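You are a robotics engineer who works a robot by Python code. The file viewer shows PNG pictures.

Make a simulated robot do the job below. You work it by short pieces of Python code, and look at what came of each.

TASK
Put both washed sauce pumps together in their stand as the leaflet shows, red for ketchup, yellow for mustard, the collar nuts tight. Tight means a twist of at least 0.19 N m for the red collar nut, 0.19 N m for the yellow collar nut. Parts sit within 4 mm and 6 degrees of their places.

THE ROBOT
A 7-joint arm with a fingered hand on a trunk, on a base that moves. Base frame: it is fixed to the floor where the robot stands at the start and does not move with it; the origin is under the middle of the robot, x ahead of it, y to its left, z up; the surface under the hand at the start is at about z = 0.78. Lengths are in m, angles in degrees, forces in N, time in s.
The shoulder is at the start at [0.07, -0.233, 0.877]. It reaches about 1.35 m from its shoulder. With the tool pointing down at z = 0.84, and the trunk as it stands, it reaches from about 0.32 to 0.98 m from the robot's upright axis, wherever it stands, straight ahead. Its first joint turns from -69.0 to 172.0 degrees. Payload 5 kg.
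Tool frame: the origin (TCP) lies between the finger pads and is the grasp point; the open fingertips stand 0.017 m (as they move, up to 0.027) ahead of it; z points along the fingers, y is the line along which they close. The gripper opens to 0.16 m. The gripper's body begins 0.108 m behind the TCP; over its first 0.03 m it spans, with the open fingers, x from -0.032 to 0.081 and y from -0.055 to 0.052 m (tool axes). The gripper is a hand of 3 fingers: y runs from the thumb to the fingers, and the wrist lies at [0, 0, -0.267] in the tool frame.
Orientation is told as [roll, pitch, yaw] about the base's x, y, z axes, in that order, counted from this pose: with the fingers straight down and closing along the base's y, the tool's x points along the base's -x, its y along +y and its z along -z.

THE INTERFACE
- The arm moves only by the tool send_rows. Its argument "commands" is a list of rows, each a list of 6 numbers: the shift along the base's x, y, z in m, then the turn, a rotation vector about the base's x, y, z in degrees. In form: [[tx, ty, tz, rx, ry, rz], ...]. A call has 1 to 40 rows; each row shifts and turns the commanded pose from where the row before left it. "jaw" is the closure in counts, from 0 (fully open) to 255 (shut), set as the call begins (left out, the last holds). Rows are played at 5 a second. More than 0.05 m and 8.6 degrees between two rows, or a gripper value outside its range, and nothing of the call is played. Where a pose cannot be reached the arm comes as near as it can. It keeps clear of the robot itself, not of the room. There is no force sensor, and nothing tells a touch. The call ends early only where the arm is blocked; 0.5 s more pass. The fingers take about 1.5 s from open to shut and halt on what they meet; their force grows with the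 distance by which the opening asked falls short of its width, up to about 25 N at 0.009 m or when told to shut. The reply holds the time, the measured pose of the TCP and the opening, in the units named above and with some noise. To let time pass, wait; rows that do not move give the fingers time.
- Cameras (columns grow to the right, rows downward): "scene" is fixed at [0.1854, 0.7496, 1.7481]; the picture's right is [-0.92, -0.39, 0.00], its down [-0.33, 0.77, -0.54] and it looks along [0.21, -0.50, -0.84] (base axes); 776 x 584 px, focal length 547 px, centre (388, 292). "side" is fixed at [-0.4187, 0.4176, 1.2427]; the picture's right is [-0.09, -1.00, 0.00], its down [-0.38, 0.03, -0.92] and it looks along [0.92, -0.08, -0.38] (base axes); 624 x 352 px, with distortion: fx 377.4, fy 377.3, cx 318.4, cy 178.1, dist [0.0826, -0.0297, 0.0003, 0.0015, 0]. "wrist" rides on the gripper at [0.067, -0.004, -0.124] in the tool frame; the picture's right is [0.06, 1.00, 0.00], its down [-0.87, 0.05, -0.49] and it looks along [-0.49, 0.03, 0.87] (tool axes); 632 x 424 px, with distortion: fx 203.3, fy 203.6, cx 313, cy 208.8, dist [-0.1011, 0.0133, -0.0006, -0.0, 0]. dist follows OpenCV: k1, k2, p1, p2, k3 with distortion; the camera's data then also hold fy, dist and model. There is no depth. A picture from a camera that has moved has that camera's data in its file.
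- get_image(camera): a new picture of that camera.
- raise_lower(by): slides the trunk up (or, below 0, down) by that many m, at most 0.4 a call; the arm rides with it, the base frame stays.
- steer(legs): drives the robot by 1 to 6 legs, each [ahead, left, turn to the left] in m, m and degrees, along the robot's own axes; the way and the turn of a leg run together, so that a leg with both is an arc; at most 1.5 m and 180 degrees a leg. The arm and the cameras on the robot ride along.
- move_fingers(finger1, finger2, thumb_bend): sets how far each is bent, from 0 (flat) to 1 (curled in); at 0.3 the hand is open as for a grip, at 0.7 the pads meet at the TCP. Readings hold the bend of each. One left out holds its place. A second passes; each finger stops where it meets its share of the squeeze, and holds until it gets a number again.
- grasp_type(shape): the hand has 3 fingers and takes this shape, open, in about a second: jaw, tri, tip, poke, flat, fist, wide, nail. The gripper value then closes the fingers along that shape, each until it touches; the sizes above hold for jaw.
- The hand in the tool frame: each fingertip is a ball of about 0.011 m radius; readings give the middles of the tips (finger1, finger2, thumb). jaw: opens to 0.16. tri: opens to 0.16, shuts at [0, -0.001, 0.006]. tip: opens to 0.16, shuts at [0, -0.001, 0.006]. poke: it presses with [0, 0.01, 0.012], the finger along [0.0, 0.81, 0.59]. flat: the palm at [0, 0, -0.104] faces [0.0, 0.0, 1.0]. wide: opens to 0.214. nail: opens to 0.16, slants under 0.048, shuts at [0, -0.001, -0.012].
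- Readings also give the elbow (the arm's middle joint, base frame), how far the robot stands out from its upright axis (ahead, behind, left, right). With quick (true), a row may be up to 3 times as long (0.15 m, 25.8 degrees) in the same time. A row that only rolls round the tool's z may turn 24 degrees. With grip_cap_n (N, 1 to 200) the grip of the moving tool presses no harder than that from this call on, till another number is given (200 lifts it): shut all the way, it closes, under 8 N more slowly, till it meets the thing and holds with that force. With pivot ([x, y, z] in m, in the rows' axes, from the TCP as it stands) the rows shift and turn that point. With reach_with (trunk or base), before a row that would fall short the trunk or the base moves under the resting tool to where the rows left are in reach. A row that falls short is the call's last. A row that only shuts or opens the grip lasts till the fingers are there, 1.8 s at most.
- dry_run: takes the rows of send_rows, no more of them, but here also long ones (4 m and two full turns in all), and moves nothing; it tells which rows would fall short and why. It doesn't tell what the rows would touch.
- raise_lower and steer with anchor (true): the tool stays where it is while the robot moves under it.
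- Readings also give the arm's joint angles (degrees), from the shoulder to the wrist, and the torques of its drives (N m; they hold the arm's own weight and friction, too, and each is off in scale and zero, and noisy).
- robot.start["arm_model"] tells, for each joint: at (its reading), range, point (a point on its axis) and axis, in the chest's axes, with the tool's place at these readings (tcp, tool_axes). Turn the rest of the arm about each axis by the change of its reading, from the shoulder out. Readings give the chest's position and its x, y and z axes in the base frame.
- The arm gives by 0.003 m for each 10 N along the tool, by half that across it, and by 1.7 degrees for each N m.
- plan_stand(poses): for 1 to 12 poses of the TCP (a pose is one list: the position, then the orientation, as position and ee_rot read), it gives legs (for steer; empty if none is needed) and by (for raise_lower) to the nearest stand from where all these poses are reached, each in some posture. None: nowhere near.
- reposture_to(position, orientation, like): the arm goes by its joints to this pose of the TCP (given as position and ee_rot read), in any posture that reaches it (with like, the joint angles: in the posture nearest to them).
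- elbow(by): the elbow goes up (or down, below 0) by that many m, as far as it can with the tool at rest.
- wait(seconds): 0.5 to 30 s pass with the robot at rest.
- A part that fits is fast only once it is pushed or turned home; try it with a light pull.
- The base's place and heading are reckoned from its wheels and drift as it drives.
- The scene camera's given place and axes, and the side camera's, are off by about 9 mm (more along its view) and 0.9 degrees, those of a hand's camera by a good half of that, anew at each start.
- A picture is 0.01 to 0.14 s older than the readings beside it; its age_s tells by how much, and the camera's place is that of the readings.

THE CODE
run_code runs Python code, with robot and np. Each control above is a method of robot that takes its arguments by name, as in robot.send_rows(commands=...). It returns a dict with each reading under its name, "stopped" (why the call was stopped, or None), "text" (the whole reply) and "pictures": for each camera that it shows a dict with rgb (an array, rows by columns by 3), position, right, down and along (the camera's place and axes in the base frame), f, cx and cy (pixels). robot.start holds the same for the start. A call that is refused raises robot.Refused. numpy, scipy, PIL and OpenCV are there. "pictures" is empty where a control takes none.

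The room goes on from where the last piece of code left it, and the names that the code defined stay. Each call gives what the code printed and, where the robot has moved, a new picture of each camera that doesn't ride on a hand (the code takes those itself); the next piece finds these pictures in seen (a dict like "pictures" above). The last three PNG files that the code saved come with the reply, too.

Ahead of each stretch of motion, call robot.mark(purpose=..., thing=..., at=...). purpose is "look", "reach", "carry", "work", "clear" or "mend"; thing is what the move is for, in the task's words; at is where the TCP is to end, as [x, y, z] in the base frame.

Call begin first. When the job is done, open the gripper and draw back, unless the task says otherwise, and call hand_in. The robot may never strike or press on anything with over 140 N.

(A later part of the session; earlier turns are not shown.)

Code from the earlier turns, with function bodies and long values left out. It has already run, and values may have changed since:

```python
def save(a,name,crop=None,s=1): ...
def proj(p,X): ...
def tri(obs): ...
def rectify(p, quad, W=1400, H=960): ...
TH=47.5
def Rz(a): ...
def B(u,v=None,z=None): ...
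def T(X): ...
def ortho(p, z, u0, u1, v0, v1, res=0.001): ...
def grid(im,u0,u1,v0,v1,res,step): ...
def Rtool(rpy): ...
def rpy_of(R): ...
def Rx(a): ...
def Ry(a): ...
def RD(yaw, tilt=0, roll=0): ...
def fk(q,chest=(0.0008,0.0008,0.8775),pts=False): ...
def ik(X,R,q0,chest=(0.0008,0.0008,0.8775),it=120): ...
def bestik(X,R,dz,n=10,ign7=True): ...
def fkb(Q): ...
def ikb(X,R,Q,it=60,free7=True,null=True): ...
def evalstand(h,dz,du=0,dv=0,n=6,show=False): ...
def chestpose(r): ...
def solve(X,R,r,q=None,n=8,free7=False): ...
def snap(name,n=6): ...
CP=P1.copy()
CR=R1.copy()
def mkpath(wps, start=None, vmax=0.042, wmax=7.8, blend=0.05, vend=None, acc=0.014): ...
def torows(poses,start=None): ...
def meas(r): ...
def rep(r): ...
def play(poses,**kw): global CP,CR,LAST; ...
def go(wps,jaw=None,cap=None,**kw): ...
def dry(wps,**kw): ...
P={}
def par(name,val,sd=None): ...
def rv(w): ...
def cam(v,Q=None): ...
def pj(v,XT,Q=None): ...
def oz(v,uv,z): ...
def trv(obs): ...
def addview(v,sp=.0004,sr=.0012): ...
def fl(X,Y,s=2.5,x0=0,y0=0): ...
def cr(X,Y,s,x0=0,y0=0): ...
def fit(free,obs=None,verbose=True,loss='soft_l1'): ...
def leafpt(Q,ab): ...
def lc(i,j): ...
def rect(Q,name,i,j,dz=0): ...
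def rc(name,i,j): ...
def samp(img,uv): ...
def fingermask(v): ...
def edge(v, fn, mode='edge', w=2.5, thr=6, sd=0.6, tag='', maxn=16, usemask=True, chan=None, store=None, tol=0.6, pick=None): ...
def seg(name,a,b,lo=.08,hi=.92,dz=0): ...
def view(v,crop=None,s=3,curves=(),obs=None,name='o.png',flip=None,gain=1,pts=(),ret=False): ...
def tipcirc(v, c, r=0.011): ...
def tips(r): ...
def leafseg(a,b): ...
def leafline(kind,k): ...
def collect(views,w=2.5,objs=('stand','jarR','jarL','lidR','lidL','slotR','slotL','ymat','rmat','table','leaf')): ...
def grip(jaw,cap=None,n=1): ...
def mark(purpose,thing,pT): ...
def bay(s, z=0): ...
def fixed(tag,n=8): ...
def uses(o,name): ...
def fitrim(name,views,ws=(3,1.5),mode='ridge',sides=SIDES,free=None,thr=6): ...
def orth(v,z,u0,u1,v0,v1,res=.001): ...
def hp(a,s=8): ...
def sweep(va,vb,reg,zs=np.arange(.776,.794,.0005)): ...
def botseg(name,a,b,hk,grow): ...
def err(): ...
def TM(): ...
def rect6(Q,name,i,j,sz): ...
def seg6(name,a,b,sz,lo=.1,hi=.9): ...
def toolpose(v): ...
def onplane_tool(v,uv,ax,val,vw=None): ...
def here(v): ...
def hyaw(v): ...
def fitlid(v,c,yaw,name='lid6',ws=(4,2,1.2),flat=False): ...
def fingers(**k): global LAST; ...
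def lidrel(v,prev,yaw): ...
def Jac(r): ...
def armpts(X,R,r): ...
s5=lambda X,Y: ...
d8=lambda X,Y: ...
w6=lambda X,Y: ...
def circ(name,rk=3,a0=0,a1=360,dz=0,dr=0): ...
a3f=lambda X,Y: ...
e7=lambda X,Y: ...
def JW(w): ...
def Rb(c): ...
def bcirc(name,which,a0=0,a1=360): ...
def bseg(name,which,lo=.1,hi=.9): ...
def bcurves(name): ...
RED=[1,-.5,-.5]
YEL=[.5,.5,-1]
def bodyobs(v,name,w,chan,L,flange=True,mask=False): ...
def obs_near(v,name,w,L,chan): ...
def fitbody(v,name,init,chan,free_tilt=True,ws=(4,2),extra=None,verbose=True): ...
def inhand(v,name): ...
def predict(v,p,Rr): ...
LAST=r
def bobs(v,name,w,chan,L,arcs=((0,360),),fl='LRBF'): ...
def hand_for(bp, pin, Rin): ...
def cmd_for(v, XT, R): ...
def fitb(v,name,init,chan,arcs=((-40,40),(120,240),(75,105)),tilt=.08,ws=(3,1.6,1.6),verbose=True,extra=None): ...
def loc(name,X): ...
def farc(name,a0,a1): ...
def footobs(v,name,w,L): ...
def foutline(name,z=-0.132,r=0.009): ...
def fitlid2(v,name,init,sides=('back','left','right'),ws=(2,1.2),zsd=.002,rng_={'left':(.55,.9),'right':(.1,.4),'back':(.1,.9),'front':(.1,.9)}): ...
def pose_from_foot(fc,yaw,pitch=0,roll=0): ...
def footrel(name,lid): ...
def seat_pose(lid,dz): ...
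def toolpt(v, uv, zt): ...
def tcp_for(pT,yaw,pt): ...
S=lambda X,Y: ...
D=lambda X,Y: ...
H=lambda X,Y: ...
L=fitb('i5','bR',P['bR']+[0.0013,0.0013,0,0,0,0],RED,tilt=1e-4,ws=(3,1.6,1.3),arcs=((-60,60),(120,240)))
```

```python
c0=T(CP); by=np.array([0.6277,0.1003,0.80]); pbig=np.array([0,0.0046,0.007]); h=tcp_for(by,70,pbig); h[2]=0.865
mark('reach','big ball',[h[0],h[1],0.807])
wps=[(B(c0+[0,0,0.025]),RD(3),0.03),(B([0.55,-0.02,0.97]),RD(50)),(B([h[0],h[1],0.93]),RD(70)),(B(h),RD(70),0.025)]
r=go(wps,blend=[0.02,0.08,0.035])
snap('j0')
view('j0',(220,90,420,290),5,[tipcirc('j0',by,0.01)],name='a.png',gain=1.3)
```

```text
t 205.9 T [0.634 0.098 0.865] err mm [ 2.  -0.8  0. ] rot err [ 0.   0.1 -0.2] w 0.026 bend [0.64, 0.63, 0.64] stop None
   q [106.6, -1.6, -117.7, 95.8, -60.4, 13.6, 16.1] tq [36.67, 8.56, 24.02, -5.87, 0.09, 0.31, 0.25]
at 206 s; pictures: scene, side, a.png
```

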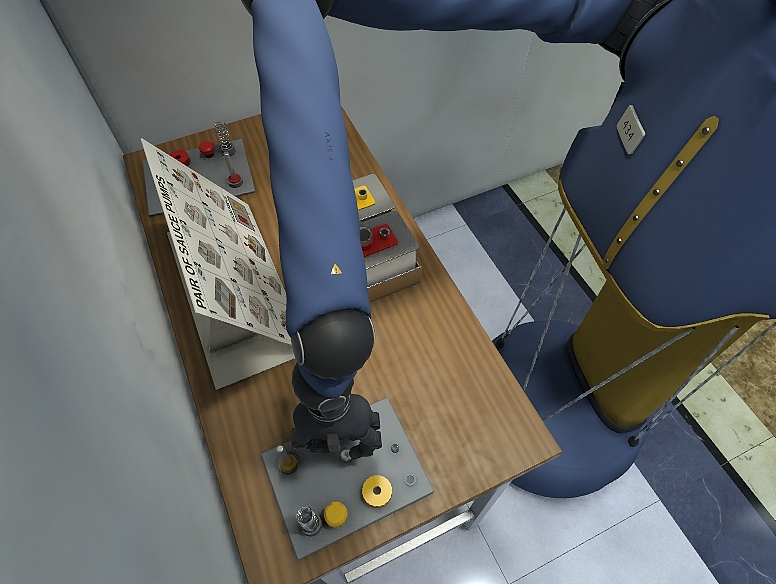

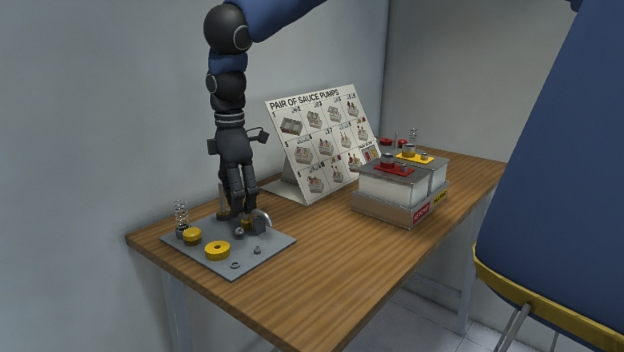

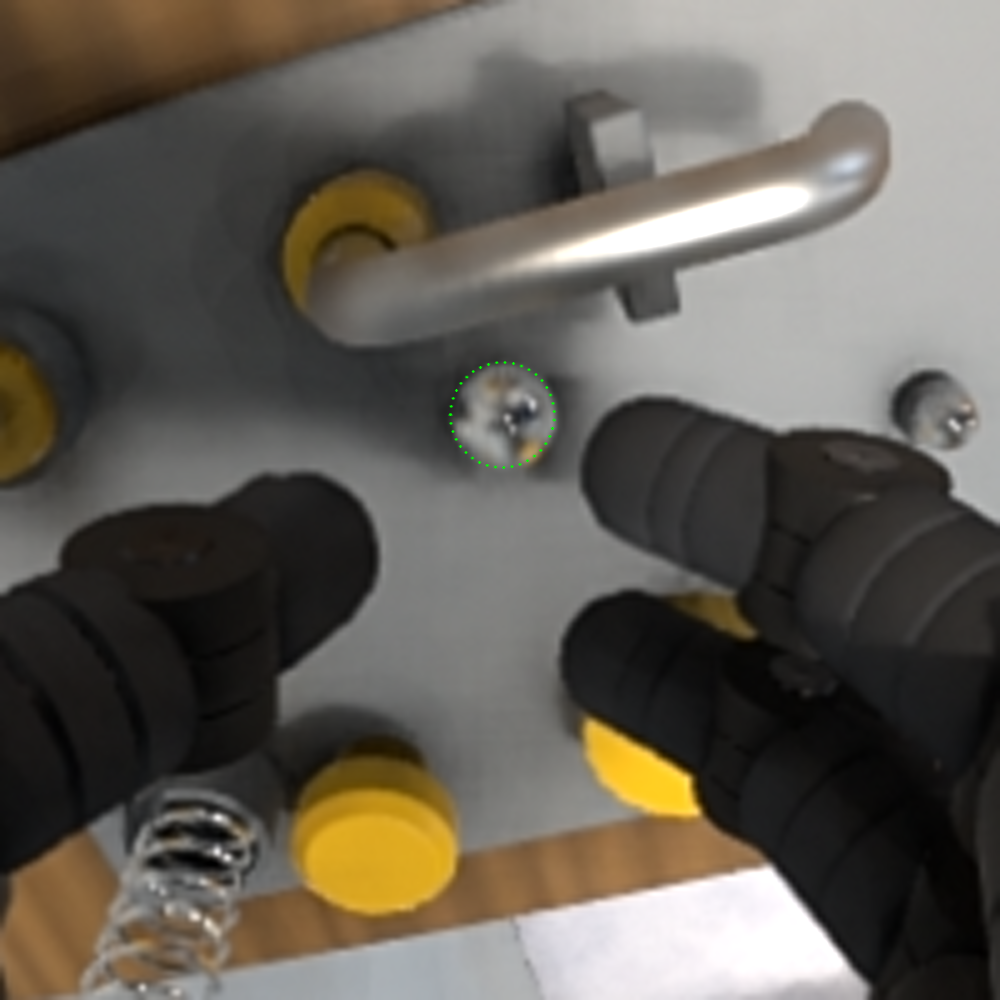

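```python
by=oz('j0',cr(504,415,5,220,90),0.799); print(by)
print('socket',oz('j0',cr(360,245,5,220,90),0.806),'block',oz('j0',cr(680,312,5,220,90),0.833),oz('j0',cr(635,322,5,220,90),0.833))
tgt=tcp_for(by,70,pbig); tgt[2]=0.8068
tt=tgt+np.array([[0.015,0.0255,0.006],[-0.015,0.0255,0.006],[0,-0.0225,0.005]])@(Rz(-TH)@RD(70)).T; print(tt)
sk=oz('j0',cr(360,245,5,220,90),0.806); bk=oz('j0',cr(635,322,5,220,90),0.833)
cl=[np.linalg.norm((tt[2]-sk)[:2])-0.0135-0.0105,np.linalg.norm((tt[0]-bk)[:2])-0.0105]; print(cl)
if min(cl)>0.003:
    Xc,Rc=cmd_for('j0',tgt,RD(70)); print(T(Xc)-T(CP))
    r=go([(Xc+[0,0,0.04],Rc,0.012),(Xc+[0,0,0.01],Rc,0.014),(Xc,Rc,0.005)],blend=0.005); print(r['fingertips'])
    snap('j1'); print(here('j1'))
    view('j1',(240,120,400,270),7,[tipcirc('j1',by,0.01)],name='a.png',gain=1.8)
```

```text
[0.6274 0.1008 0.799 ]
socket [0.6424 0.0614 0.806 ] block [0.5949 0.0804 0.833 ] [0.6018 0.08   0.833 ]
[[0.6026 0.0939 0.8008]
 [0.6129 0.1221 0.8008]
 [0.6529 0.0916 0.8018]]
[np.float64(0.007937869282559866), np.float64(0.003378935479698711)]
[-0.0019  0.0009 -0.0583]
t 207.7 T [0.6309 0.0981 0.808 ] err mm [ 0.8 -1.5  1.3] rot err [ 0.3  0.1 -0.4] w 0.026 bend [0.64, 0.63, 0.64] stop None
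   q [103.2, -2.8, -120.5, 94.5, -58.0, 10.6, 15.9] tq [36.79, 6.86, 23.41, -4.56, 0.11, 0.23, 0.25]
[[0.015, 0.0242, 0.0074], [-0.0148, 0.0239, 0.0067], [0.0001, -0.0248, 0.0049]]
[0.6312 0.0986 0.8077]
at 208 s; pictures: scene, side, a.png
```

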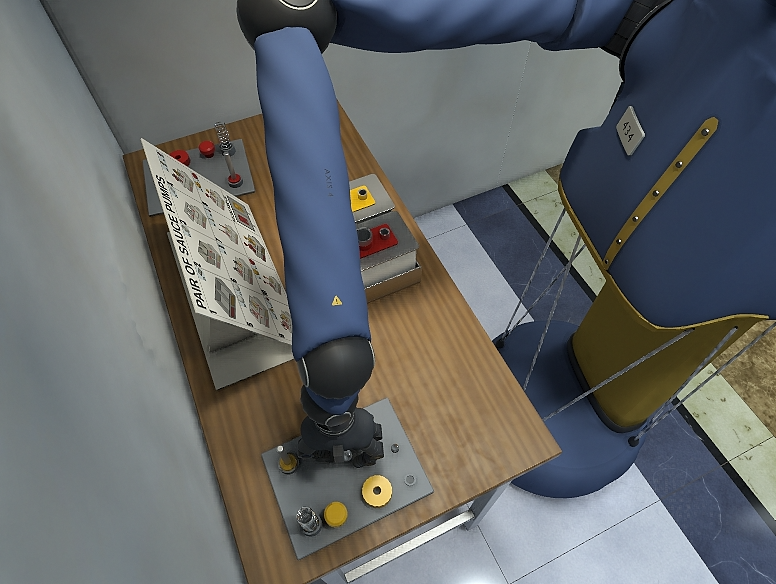

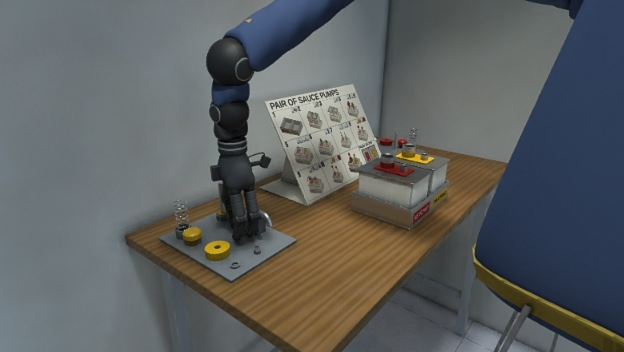

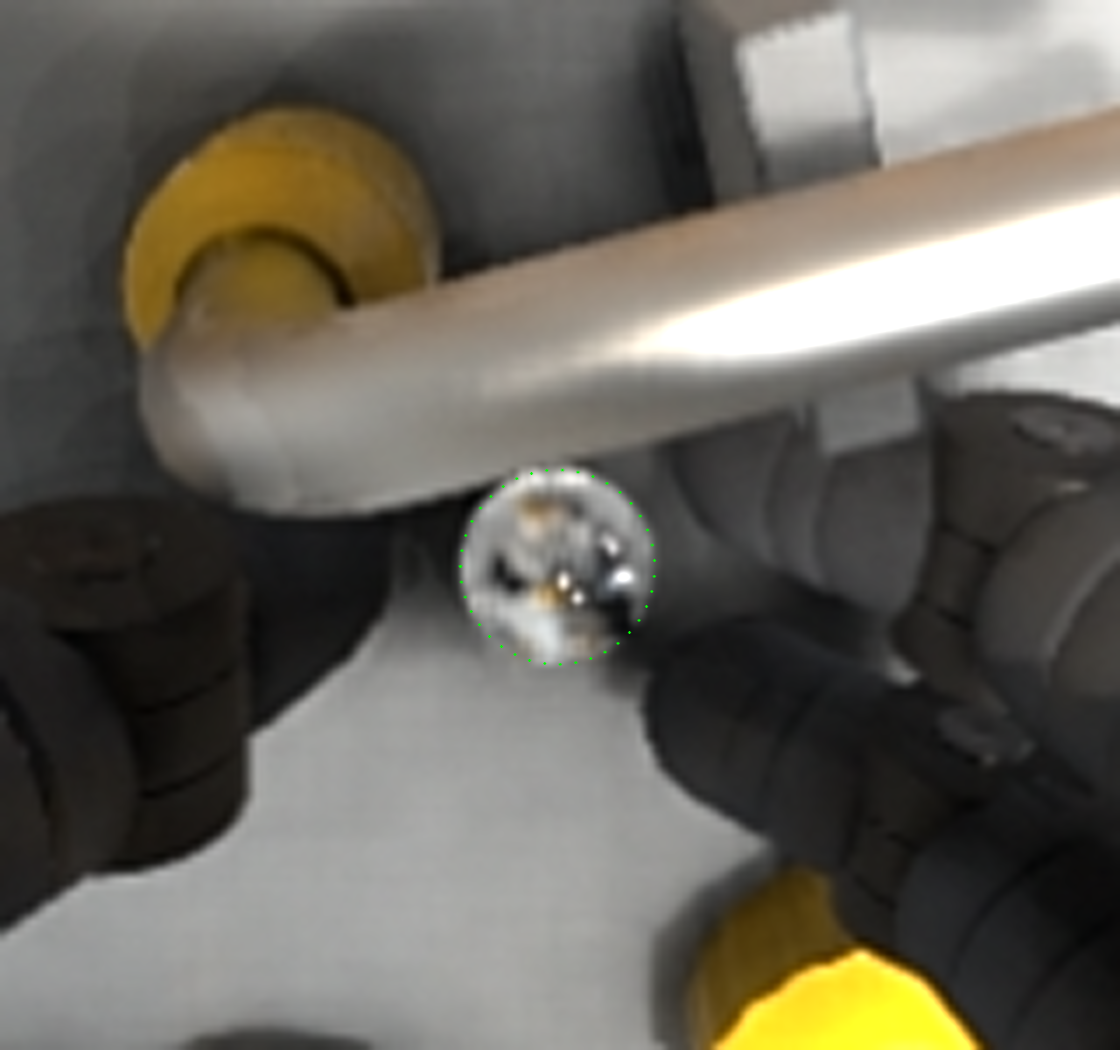

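```python
r=grip(255,5)
snap('j2')
ok=0.003<LAST['grip_width']<0.014
if ok:
    mark('carry','big ball',[0.435,-0.351,0.954])
    r=go([(CP+[0,0,0.012],None,0.006)]); print(r['fingertips'])
    snap('j3')
    save(np.hstack([view(v,(270,150,370,250),8,gain=1.8,ret=True) for v in ('j2','j3')]),'a.png')
else: view('j2',(240,120,400,270),7,name='a.png',gain=1.8)
```

```text
t 208.8 T [0.6307 0.098  0.8083] err mm [ 0.6 -1.6  1.6] rot err [ 0.3  0.1 -0.4] w 0.0072 bend [0.68, 0.68, 0.68] stop None
   q [103.2, -2.7, -120.5, 94.5, -58.0, 10.6, 15.9] tq [35.55, 6.78, 22.94, -5.27, -0.03, 0.27, 0.23]
   tips [[0.0151, 0.0133, 0.0067], [-0.0146, 0.0138, 0.0066], [-0.0007, -0.0157, 0.0049]]
t 209.8 T [0.6302 0.098  0.8201] err mm [ 0.1 -1.6  1.4] rot err [0.2 0.4 0.1] w 0.0001 bend [0.7, 0.71, 0.7] stop None
   q [104.0, -2.7, -120.0, 94.8, -58.7, 11.5, 15.7] tq [35.25, 9.92, 22.24, -4.95, -0.14, 0.25, 0.3]
[[0.015, 0.0116, 0.006], [-0.0155, 0.0093, 0.0061], [-0.0006, -0.0111, 0.0035]]
at 210 s; pictures: scene, side, a.png
```

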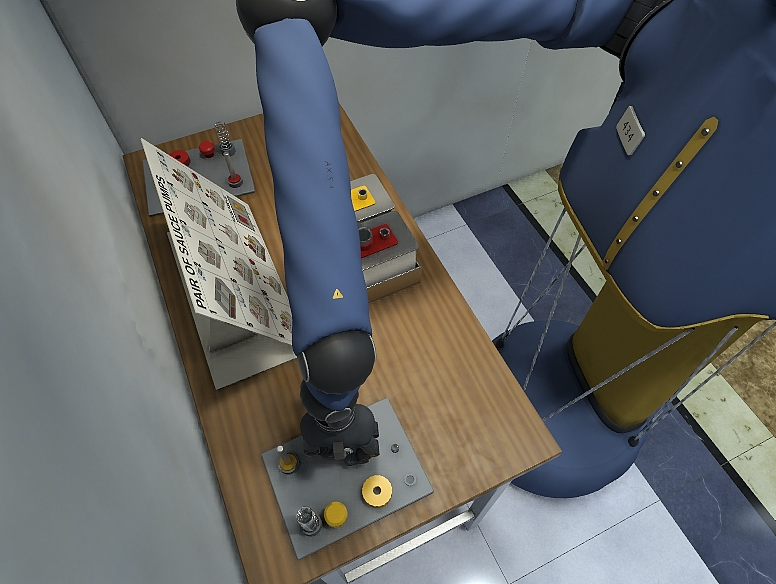

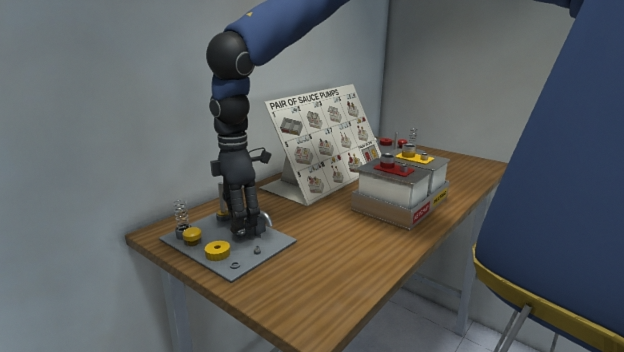

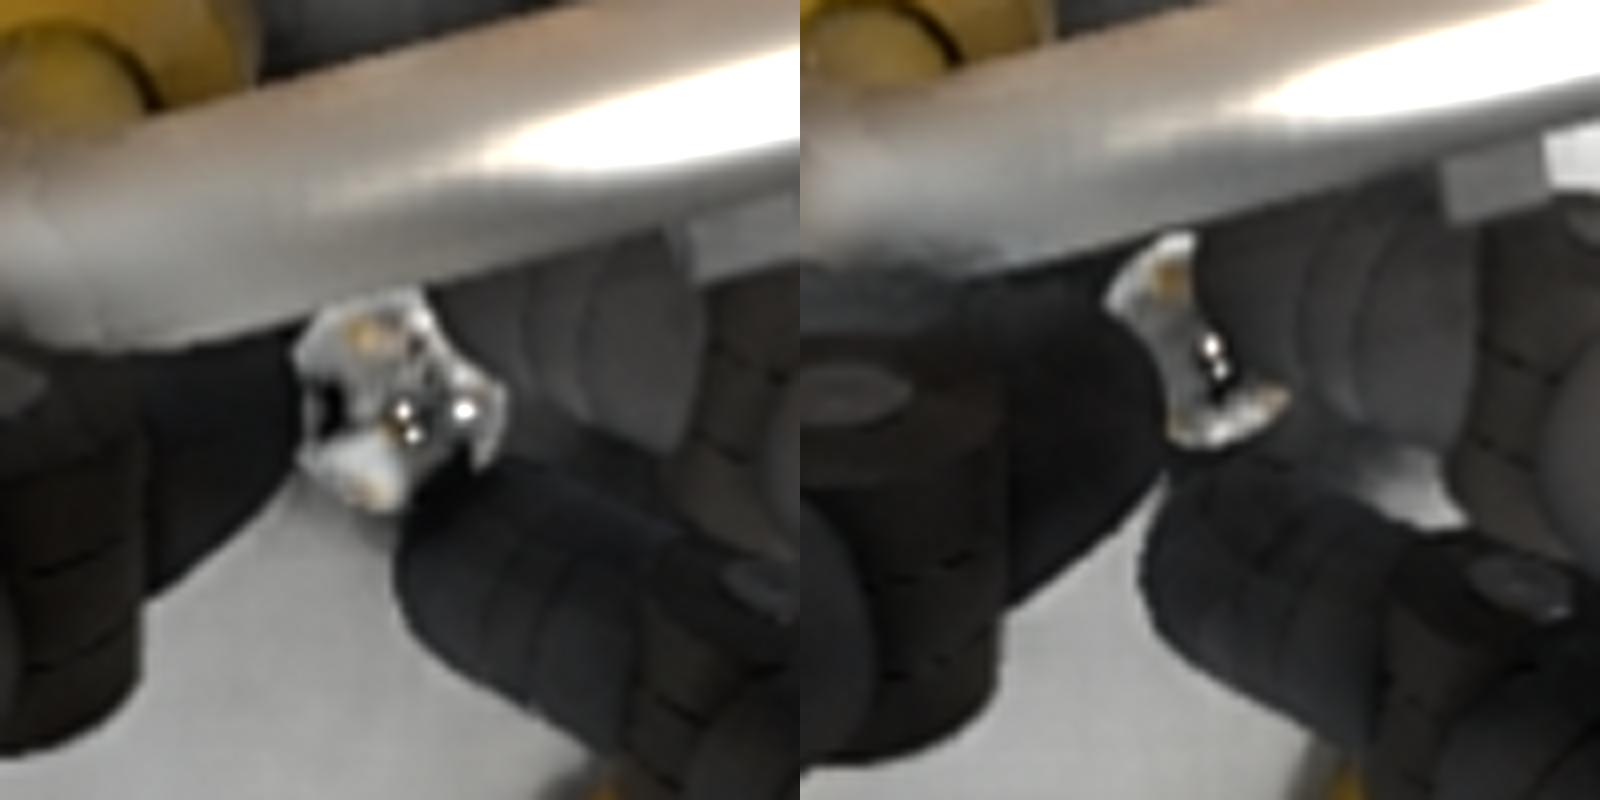

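```python
mark('mend','big ball',T(CP)-[0,0,0.014])
c=T(CP)-[0,0,0.012+0.002]
r=play([(CP,CR)]*2+mkpath([(B(c+[0,0,0.004]),None,0.006),(B(c),None,0.003)],blend=0.002),jaw=JW(0.023)); print(r['fingertips'])
snap('j4'); print(here('j4'))
view('j4',(240,120,400,270),7,[tipcirc('j4',by,0.01)],name='a.png',gain=1.8)
```

```text
t 211.9 T [0.6316 0.0975 0.806 ] err mm [ 1.5 -2.1  1.3] rot err [0.1 0.3 0. ] w 0.0223 bend [0.64, 0.65, 0.64] stop None
   q [103.0, -3.0, -120.5, 94.1, -58.4, 10.7, 15.3] tq [34.55, 5.05, 21.9, -5.06, 0.33, 0.25, 0.22]
[[0.0158, 0.0221, 0.0059], [-0.0149, 0.0207, 0.0059], [0.0006, -0.0227, 0.0052]]
[0.6311 0.0985 0.8068]
at 212 s; pictures: scene, side, a.png
```

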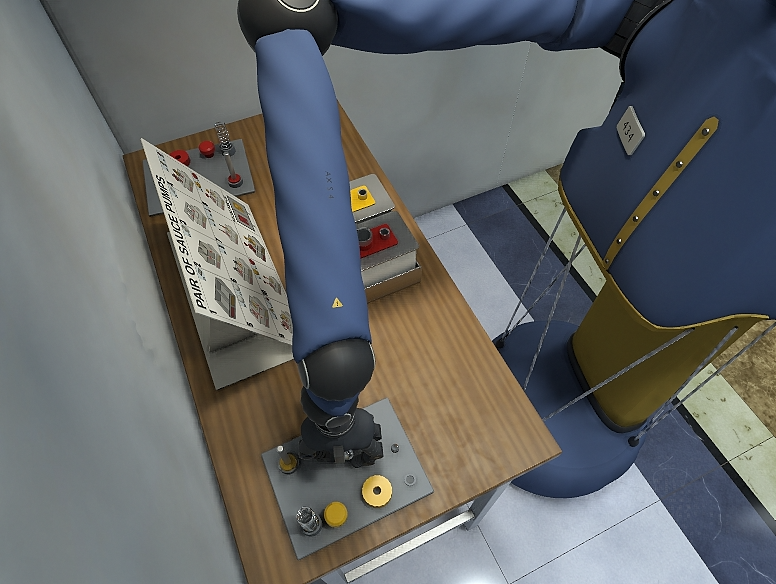

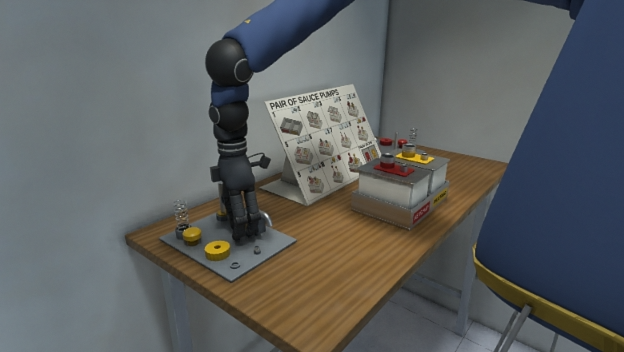

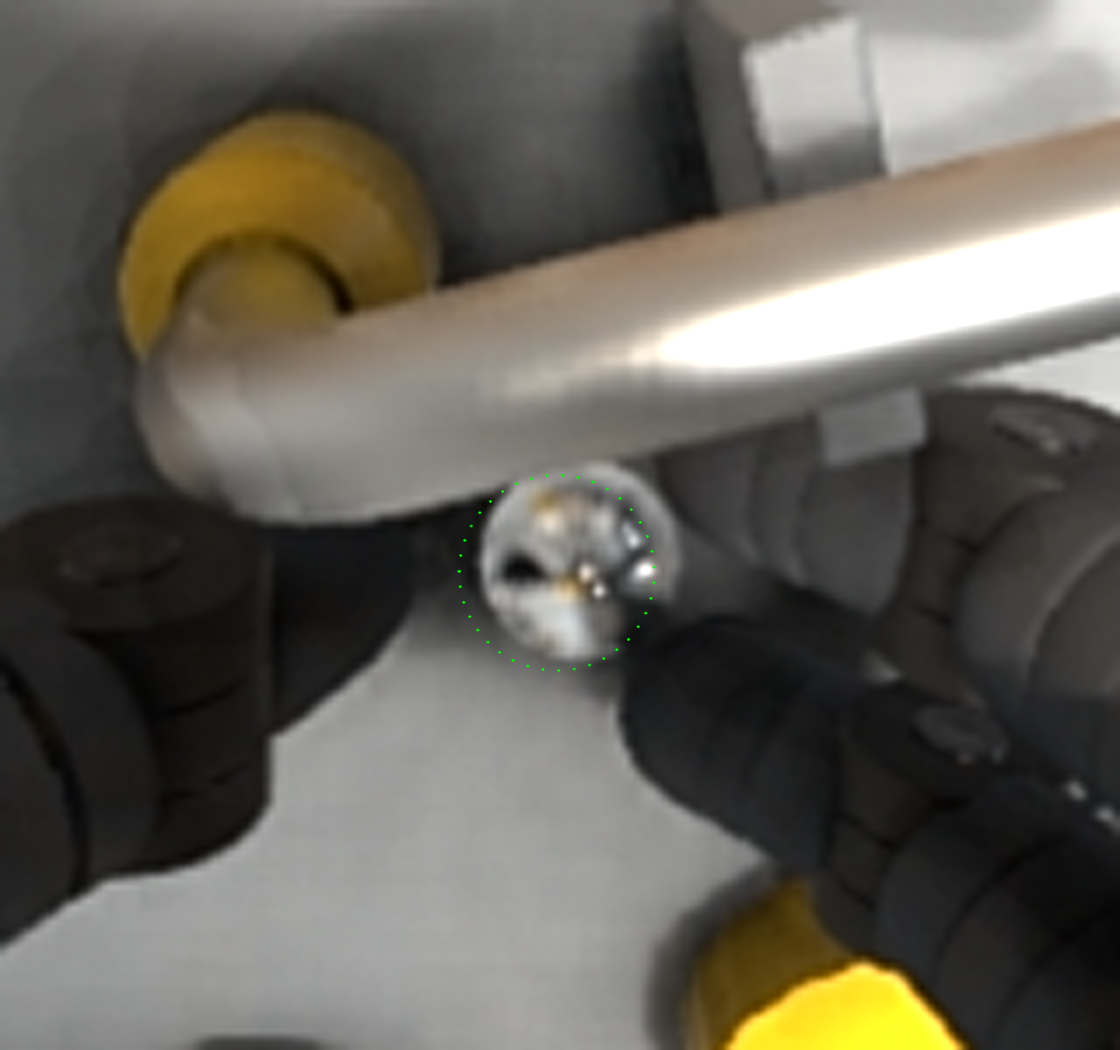

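```python
def settle(maxn=3):
    for i in range(maxn):
        t0=np.array(LAST['fingertips']); w0=LAST['grip_width']
        r=robot.wait(seconds=0.5); globals()['LAST']=r; print('   settle',r['grip_width'],r['fingertips'],(err()*1e3).round(1))
        if abs(r['grip_width']-w0)<0.0007 and np.abs(np.array(r['fingertips'])-t0)[:,1].max()<0.0012: break
r=grip(255,5); settle()
snap('j5')
view('j5',(270,150,370,250),9,name='a.png',gain=2)
```

```text
t 212.6 T [0.6319 0.0978 0.8062] err mm [ 1.8 -1.8  1.5] rot err [0.1 0.2 0.1] w 0.0092 bend [0.68, 0.68, 0.67] stop None
   q [103.0, -3.0, -120.5, 94.1, -58.4, 10.6, 15.3] tq [34.56, 6.54, 21.84, -3.34, 0.01, 0.4, 0.26]
   tips [[0.0148, 0.0148, 0.007], [-0.0146, 0.0151, 0.0075], [0.0003, -0.018, 0.0048]]
   settle 0.0098 [[0.0144, 0.0142, 0.0057], [-0.0153, 0.0136, 0.0062], [-0.0001, -0.0169, 0.0052]] [ 1.7 -1.9  1.2]
   settle 0.0093 [[0.0142, 0.0125, 0.0061], [-0.0153, 0.0136, 0.0062], [-0.0001, -0.0169, 0.0052]] [ 1.3 -2.   1.2]
   settle 0.0093 [[0.0142, 0.0125, 0.0061], [-0.0153, 0.0136, 0.0062], [-0.0001, -0.0169, 0.0052]] [ 1.3 -2.   1.2]
at 214 s; pictures: scene, side, a.png
```

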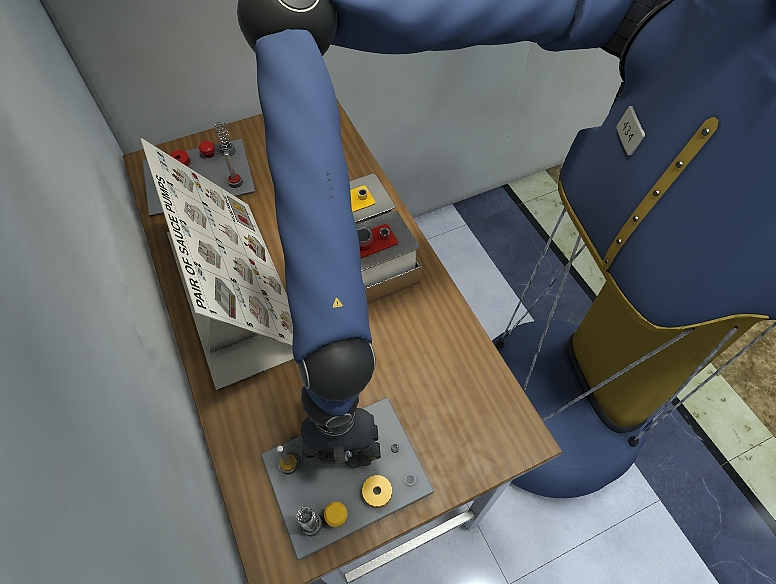

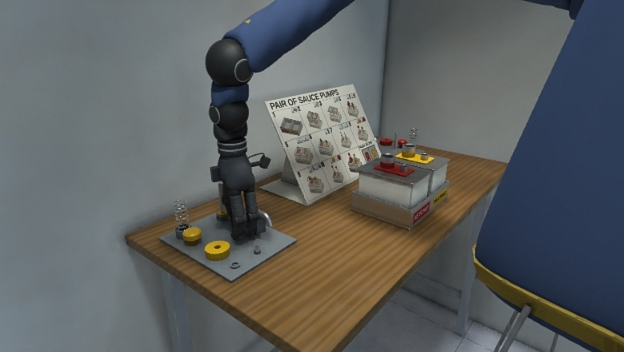

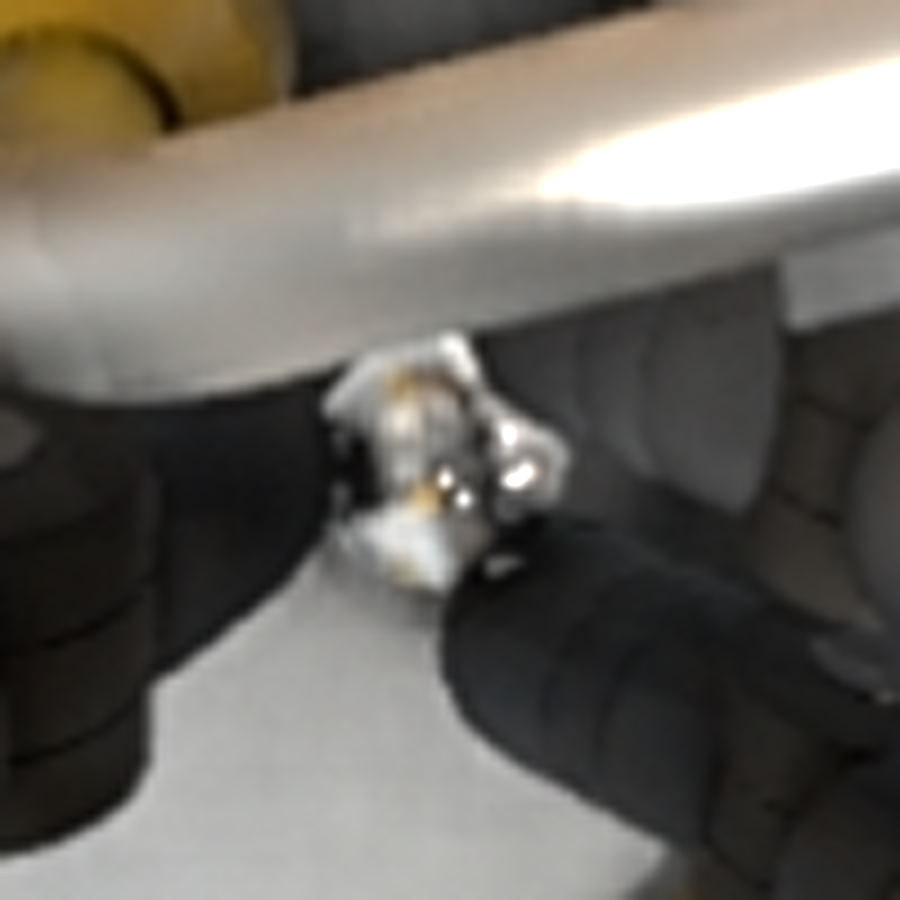

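```python
mark('carry','big ball',[0.435,-0.351,0.954])
r=go([(CP+[0,0,0.010],None,0.004)]); print(r['fingertips'])
snap('j6')
view('j6',(270,150,370,250),9,name='a.png',gain=2)
```

```text
t 215.1 T [0.6316 0.0976 0.8148] err mm [ 1.6 -2.   0.1] rot err [0.1 0.3 0.1] w 0.009 bend [0.69, 0.68, 0.67] stop None
   q [103.5, -2.8, -120.0, 94.5, -58.8, 11.1, 15.4] tq [36.04, 6.21, 23.5, -5.42, -0.14, 0.31, 0.19]
[[0.0142, 0.0125, 0.0061], [-0.0153, 0.0136, 0.0062], [-0.0001, -0.0169, 0.0052]]
at 215 s; pictures: scene, side, a.png
```

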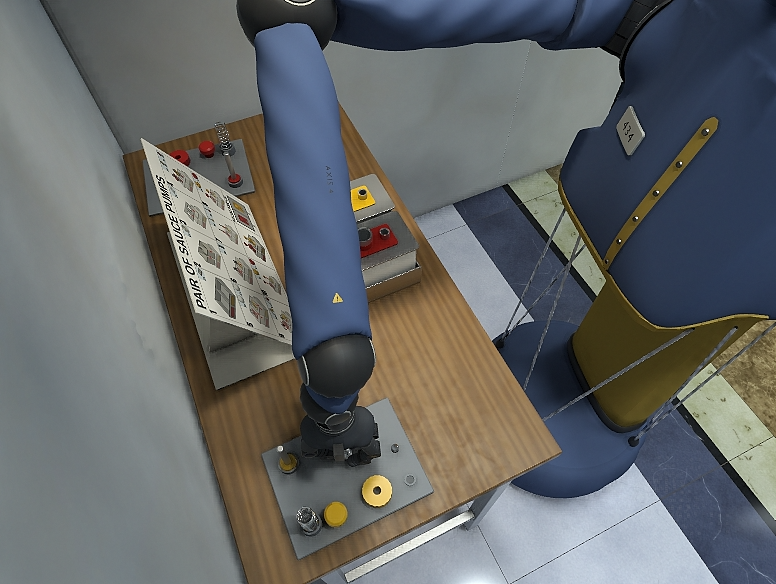

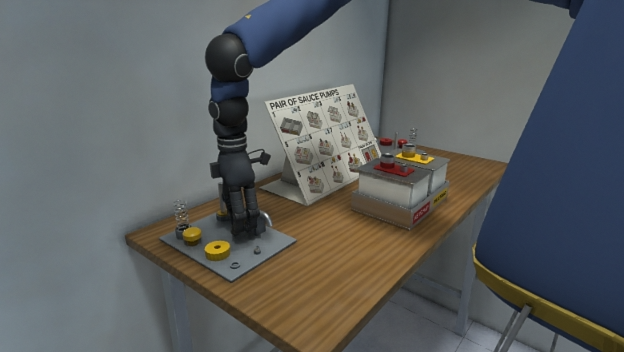

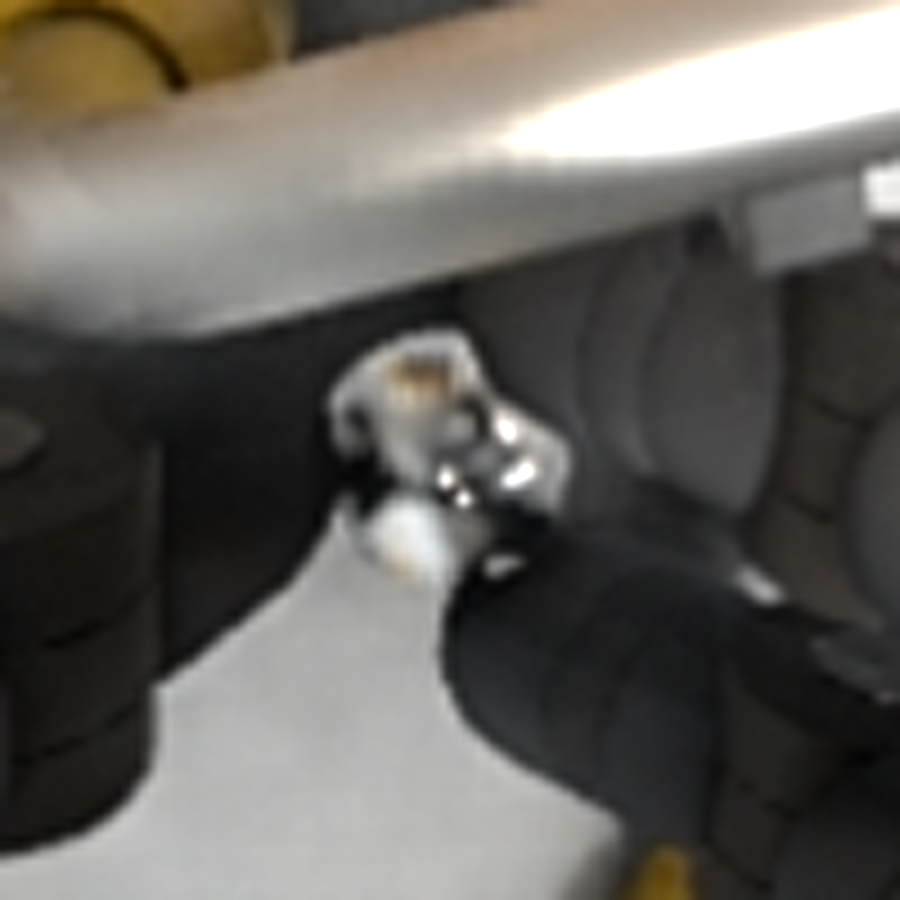

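```python
pb=toolpt('j6',cr(440,461,9,270,150),0.008); print(pb)
tg=tcp_for([0.4360,-0.3472,0.95],0,pb); tg[2]=0.9545; c0=T(CP)
wps=[(B([c0[0],c0[1],0.93]),None,0.02),(B([0.52,-0.06,1.0]),RD(40)),(B([0.44,-0.26,1.0]),RD(5)),(B([tg[0],tg[1],0.995]),RD(0)),(B(tg),RD(0),0.015)]
r=go(wps,blend=[0.04,0.08,0.04,0.025],acc=0.01); print(r['fingertips'])
snap('j7')
L=fitb('j7','bY',P['bY']+[0.0015,0.0015,-0.001,0,0,0],YEL,tilt=1e-4,ws=(3,2.5,1.3),arcs=((-60,60),))
view('j7',(220,90,420,290),5,bcurves('bY'),obs=L,name='a.png',gain=1.3)
view('j0',(385,152,425,192),20,name='b.png',gain=1.3)
view('j3',(260,150,380,260),9,name='c.png',gain=2.5)
```

```text
[-0.0006  0.0038  0.008 ]
t 220.1 T [ 0.4351 -0.3504  0.9548] err mm [-0.3  0.6  0.3] rot err [ 0.1  0.1 -0.1] w 0.0089 bend [0.69, 0.68, 0.67] stop None
   q [118.4, 51.8, -120.9, 131.6, -72.9, 7.6, 65.4] tq [26.21, -14.96, 23.32, -2.78, -0.01, 0.26, 0.27]
[[0.0142, 0.0125, 0.0061], [-0.0153, 0.0136, 0.0062], [-0.0001, -0.0169, 0.0052]]
bY [ 0.4344 -0.3458  0.933 ] [179.27  -0.15   0.22] sd [0.12 0.14 0.42] [0.2  0.01 0.01] rms 0.23 7 inhand [0.0004 0.0034 0.0216]
at 220 s; pictures: scene, side, a.png, b.png, c.png
```

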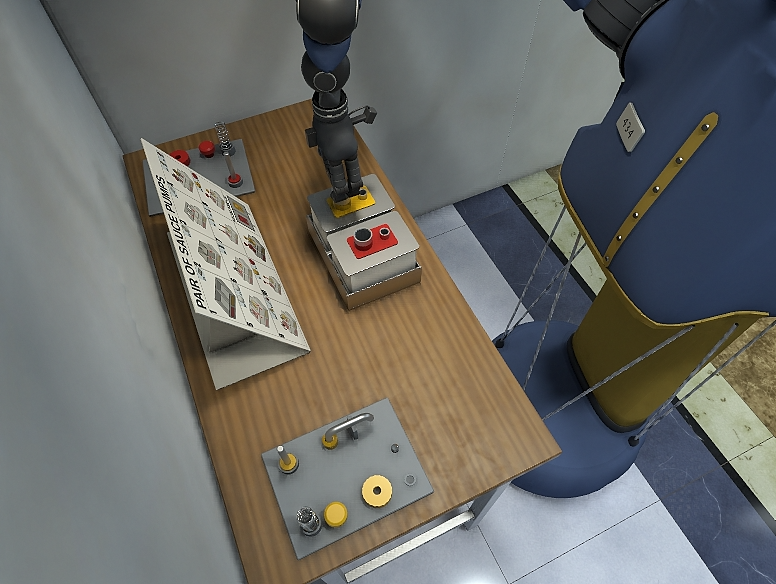

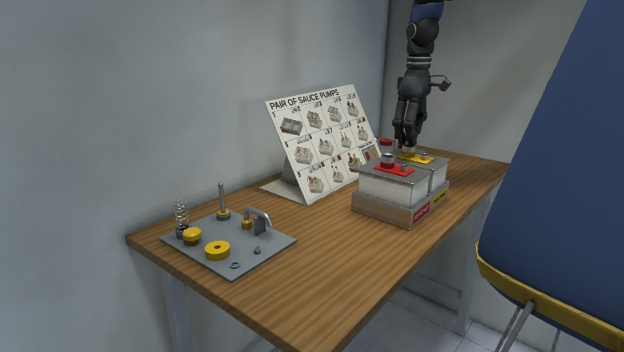

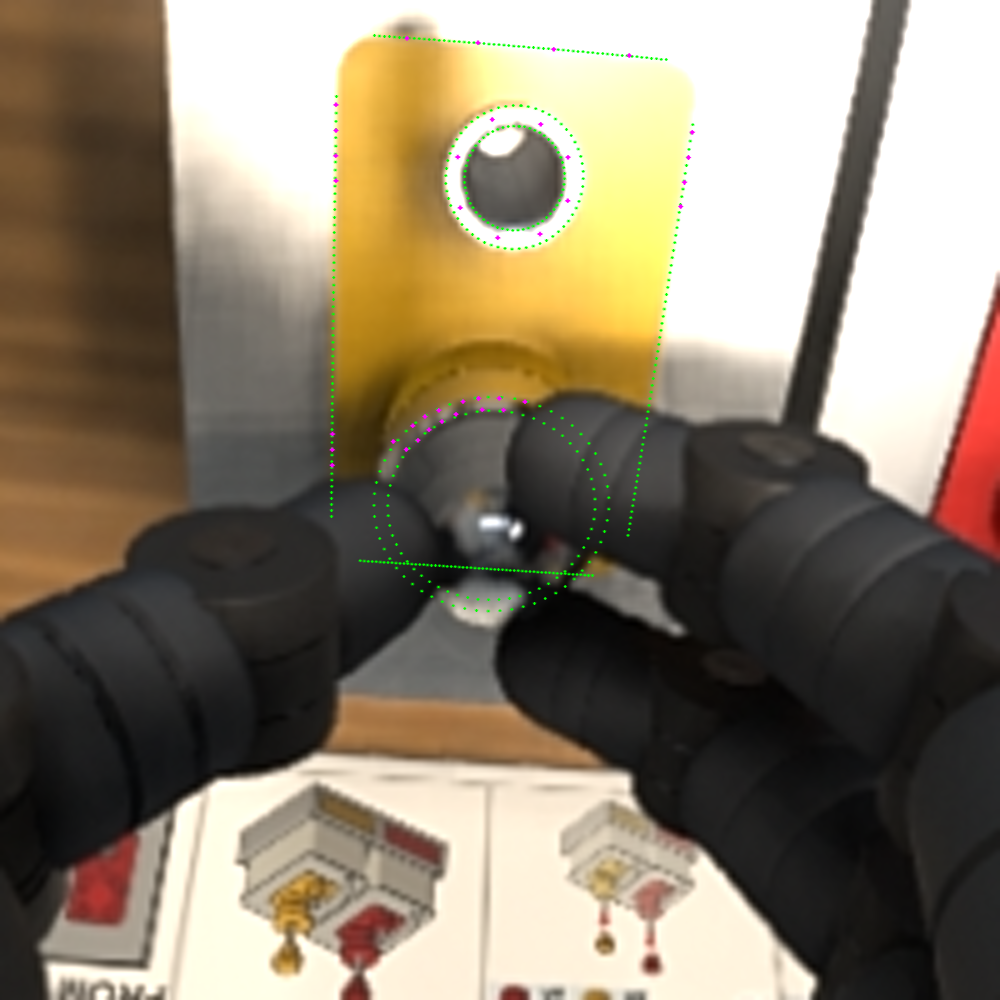

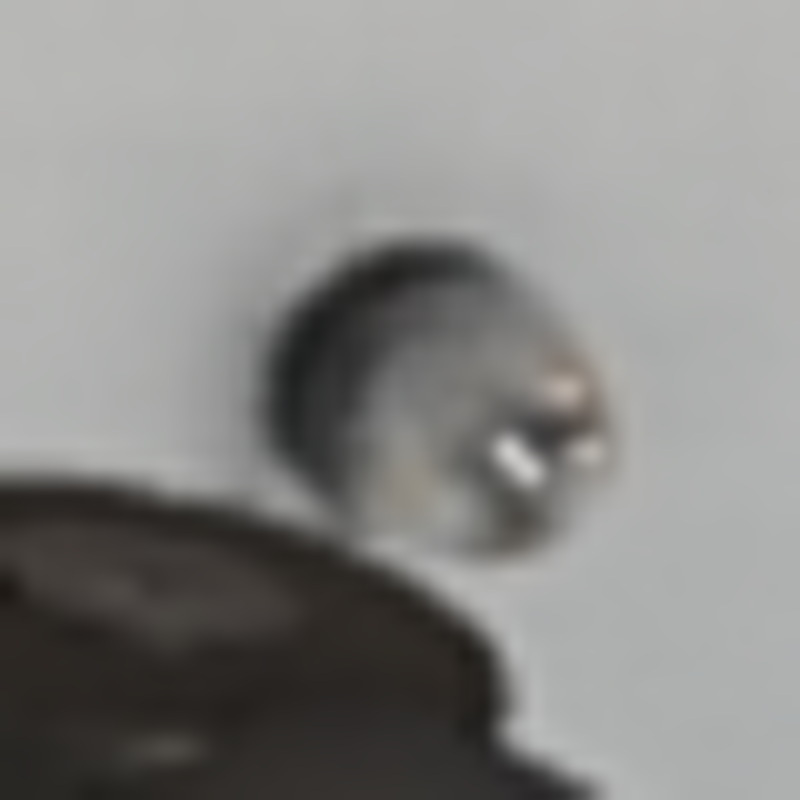

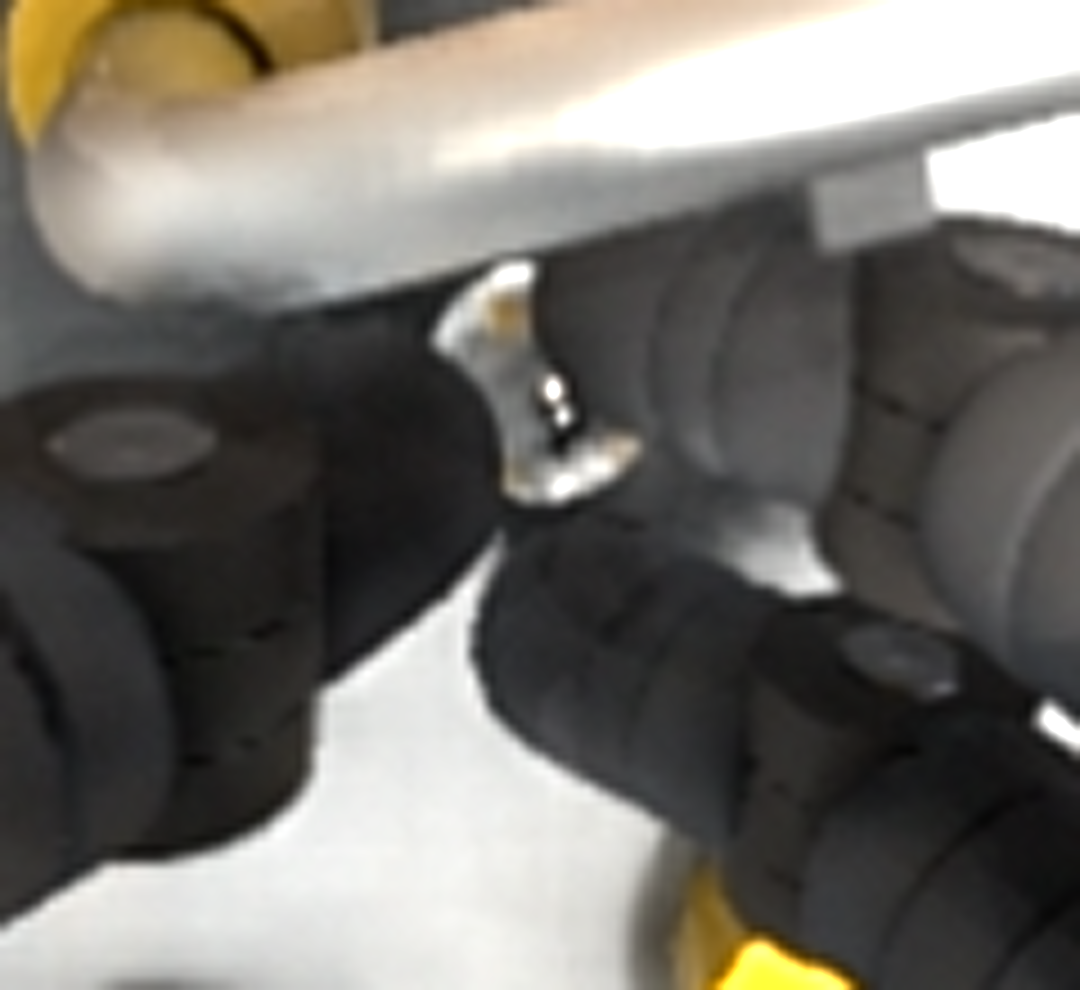

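```python
mark('clear','big ball',T(CP)+[0,0,0.04])
r=grip(JW(0.024))
snap('j8')
view('j8',(220,90,420,290),5,bcurves('bY'),name='a.png',gain=1.3)
print('red spout end',oz('i0',cr(1133,415,2.4),0.8213),'bend',oz('i0',cr(1200,400,2.4),0.840),'socket',oz('i0',cr(1195,150,2.4),0.806))
for nm,uv,z in (('thumb',(368,465),.005),('f1',(670,310),.006),('f2',(594,652),.006)): print(nm,toolpt('j3',cr(*uv,9,260,150),z))
sm=trv([('j0',cr(482,432,20,385,152)),('h0',cr(687,310,14,262,222)),('Sh6',cr(802,275,10,315,420)),('Dh6',cr(740,592,11,190,195))]); print(sm)
print(oz('j0',cr(385,360,20,385,152),0.7895))
```

```text
t 221.3 T [ 0.4364 -0.3497  0.9555] err mm [1.  1.3 1. ] rot err [ 0.1  0.1 -0.1] w 0.0244 bend [0.64, 0.64, 0.64] stop None
   q [118.5, 51.8, -120.9, 131.6, -72.9, 7.5, 65.4] tq [25.2, -15.63, 22.33, -2.88, -0.01, 0.32, 0.26]
   tips [[0.0146, 0.0231, 0.0067], [-0.0148, 0.0227, 0.0057], [0.0, -0.0243, 0.0053]]
red spout end [ 0.7652 -0.6347  0.8213] bend [ 0.7537 -0.629   0.84  ] socket [ 0.6853 -0.6236  0.806 ]
thumb [-0.0002 -0.009   0.005 ]
f1 [0.0139 0.0133 0.006 ]
f2 [-0.0171  0.0104  0.006 ]
(array([0.5448, 0.1249, 0.7989]), [0.0011, 0.0013, 0.0003, 0.0004])
[0.5448 0.1246 0.7895]
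at 221 s; pictures: scene, side, a.png
```

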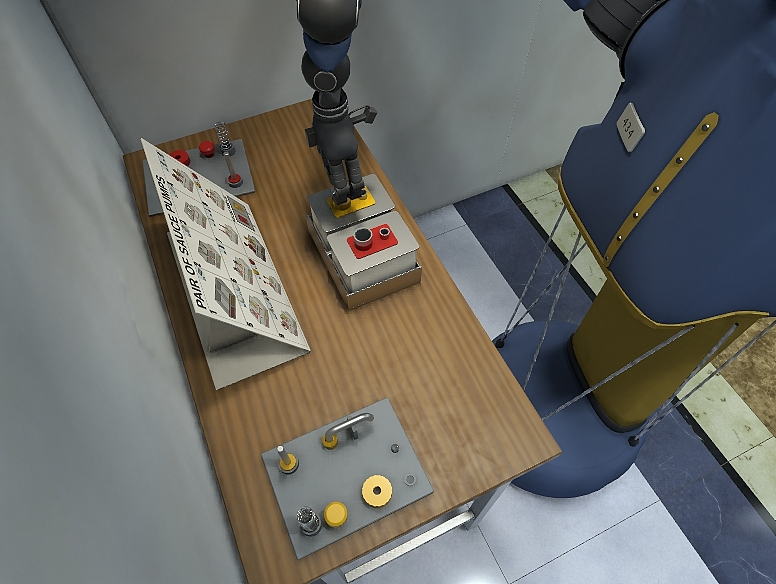

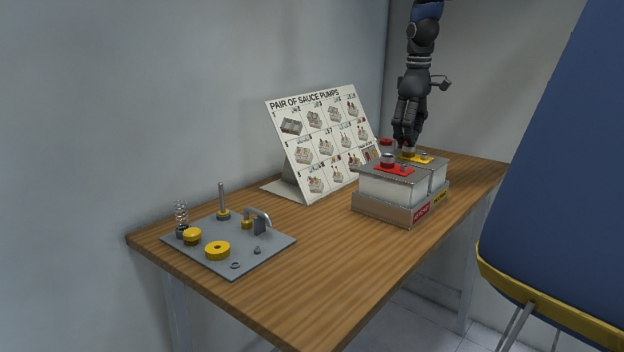

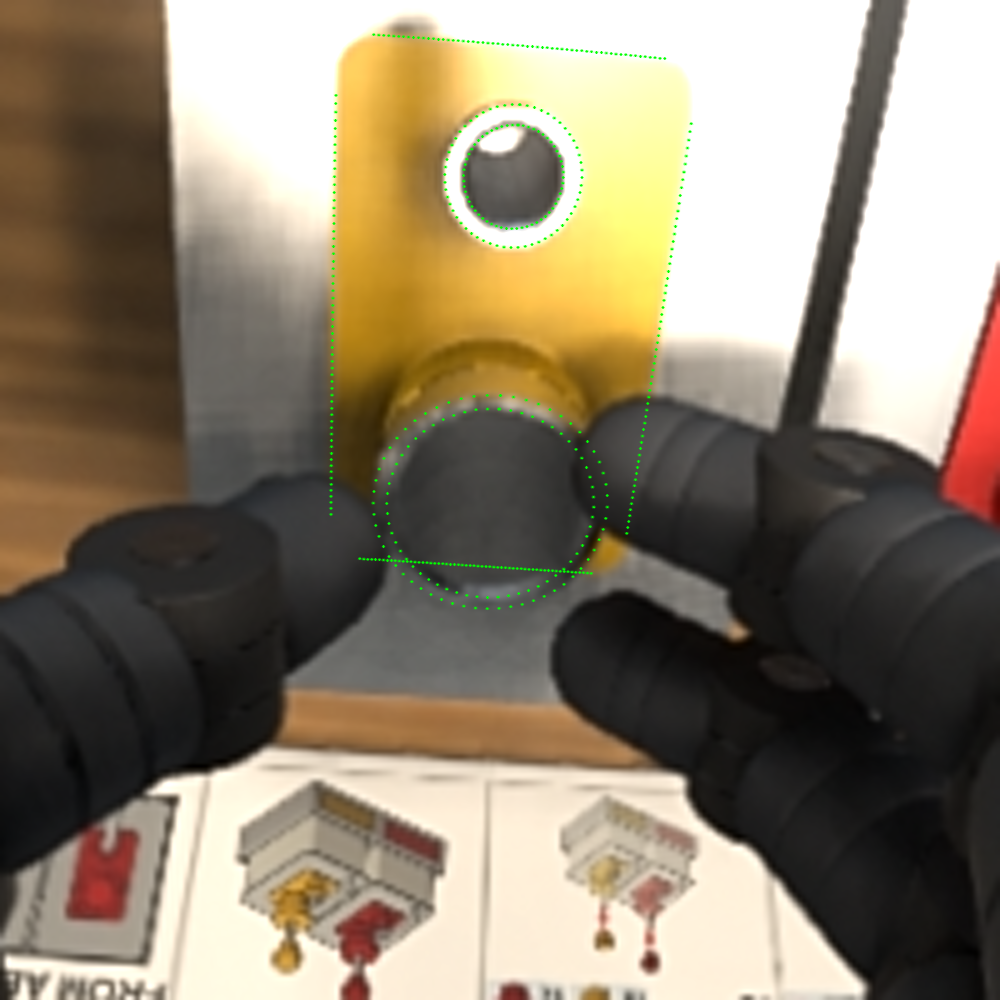

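```python
c0=T(CP); sy=np.array([0.5448,0.1249,0.7989]); psm=np.array([0.0066,0.002,0.007]); h=tcp_for(sy,-18,psm); h[2]=0.835
mark('reach','small ball',[h[0],h[1],0.8065])
wps=[(B(c0+[0,0,0.028]),RD(0),0.03),(B([0.46,-0.15,0.98]),RD(-8)),(B([h[0]-0.005,h[1],0.92]),RD(-18)),(B(h),RD(-18),0.025)]
r=go(wps,blend=[0.02,0.08,0.04])
snap('k0')
view('k0',(250,120,390,250),7,[tipcirc('k0',sy,0.0063)],name='a.png',gain=1.3)
```

```text
t 225.2 T [0.5508 0.1217 0.8354] err mm [0.3 0.7 0.4] rot err [ 0.  0. -0.] w 0.0248 bend [0.64, 0.64, 0.64] stop None
   q [101.6, -1.5, -112.8, 104.0, -65.2, 5.6, 111.5] tq [34.73, 6.5, 25.44, -2.45, 0.06, 0.31, 0.28]
at 225 s; pictures: scene, side, a.png
```

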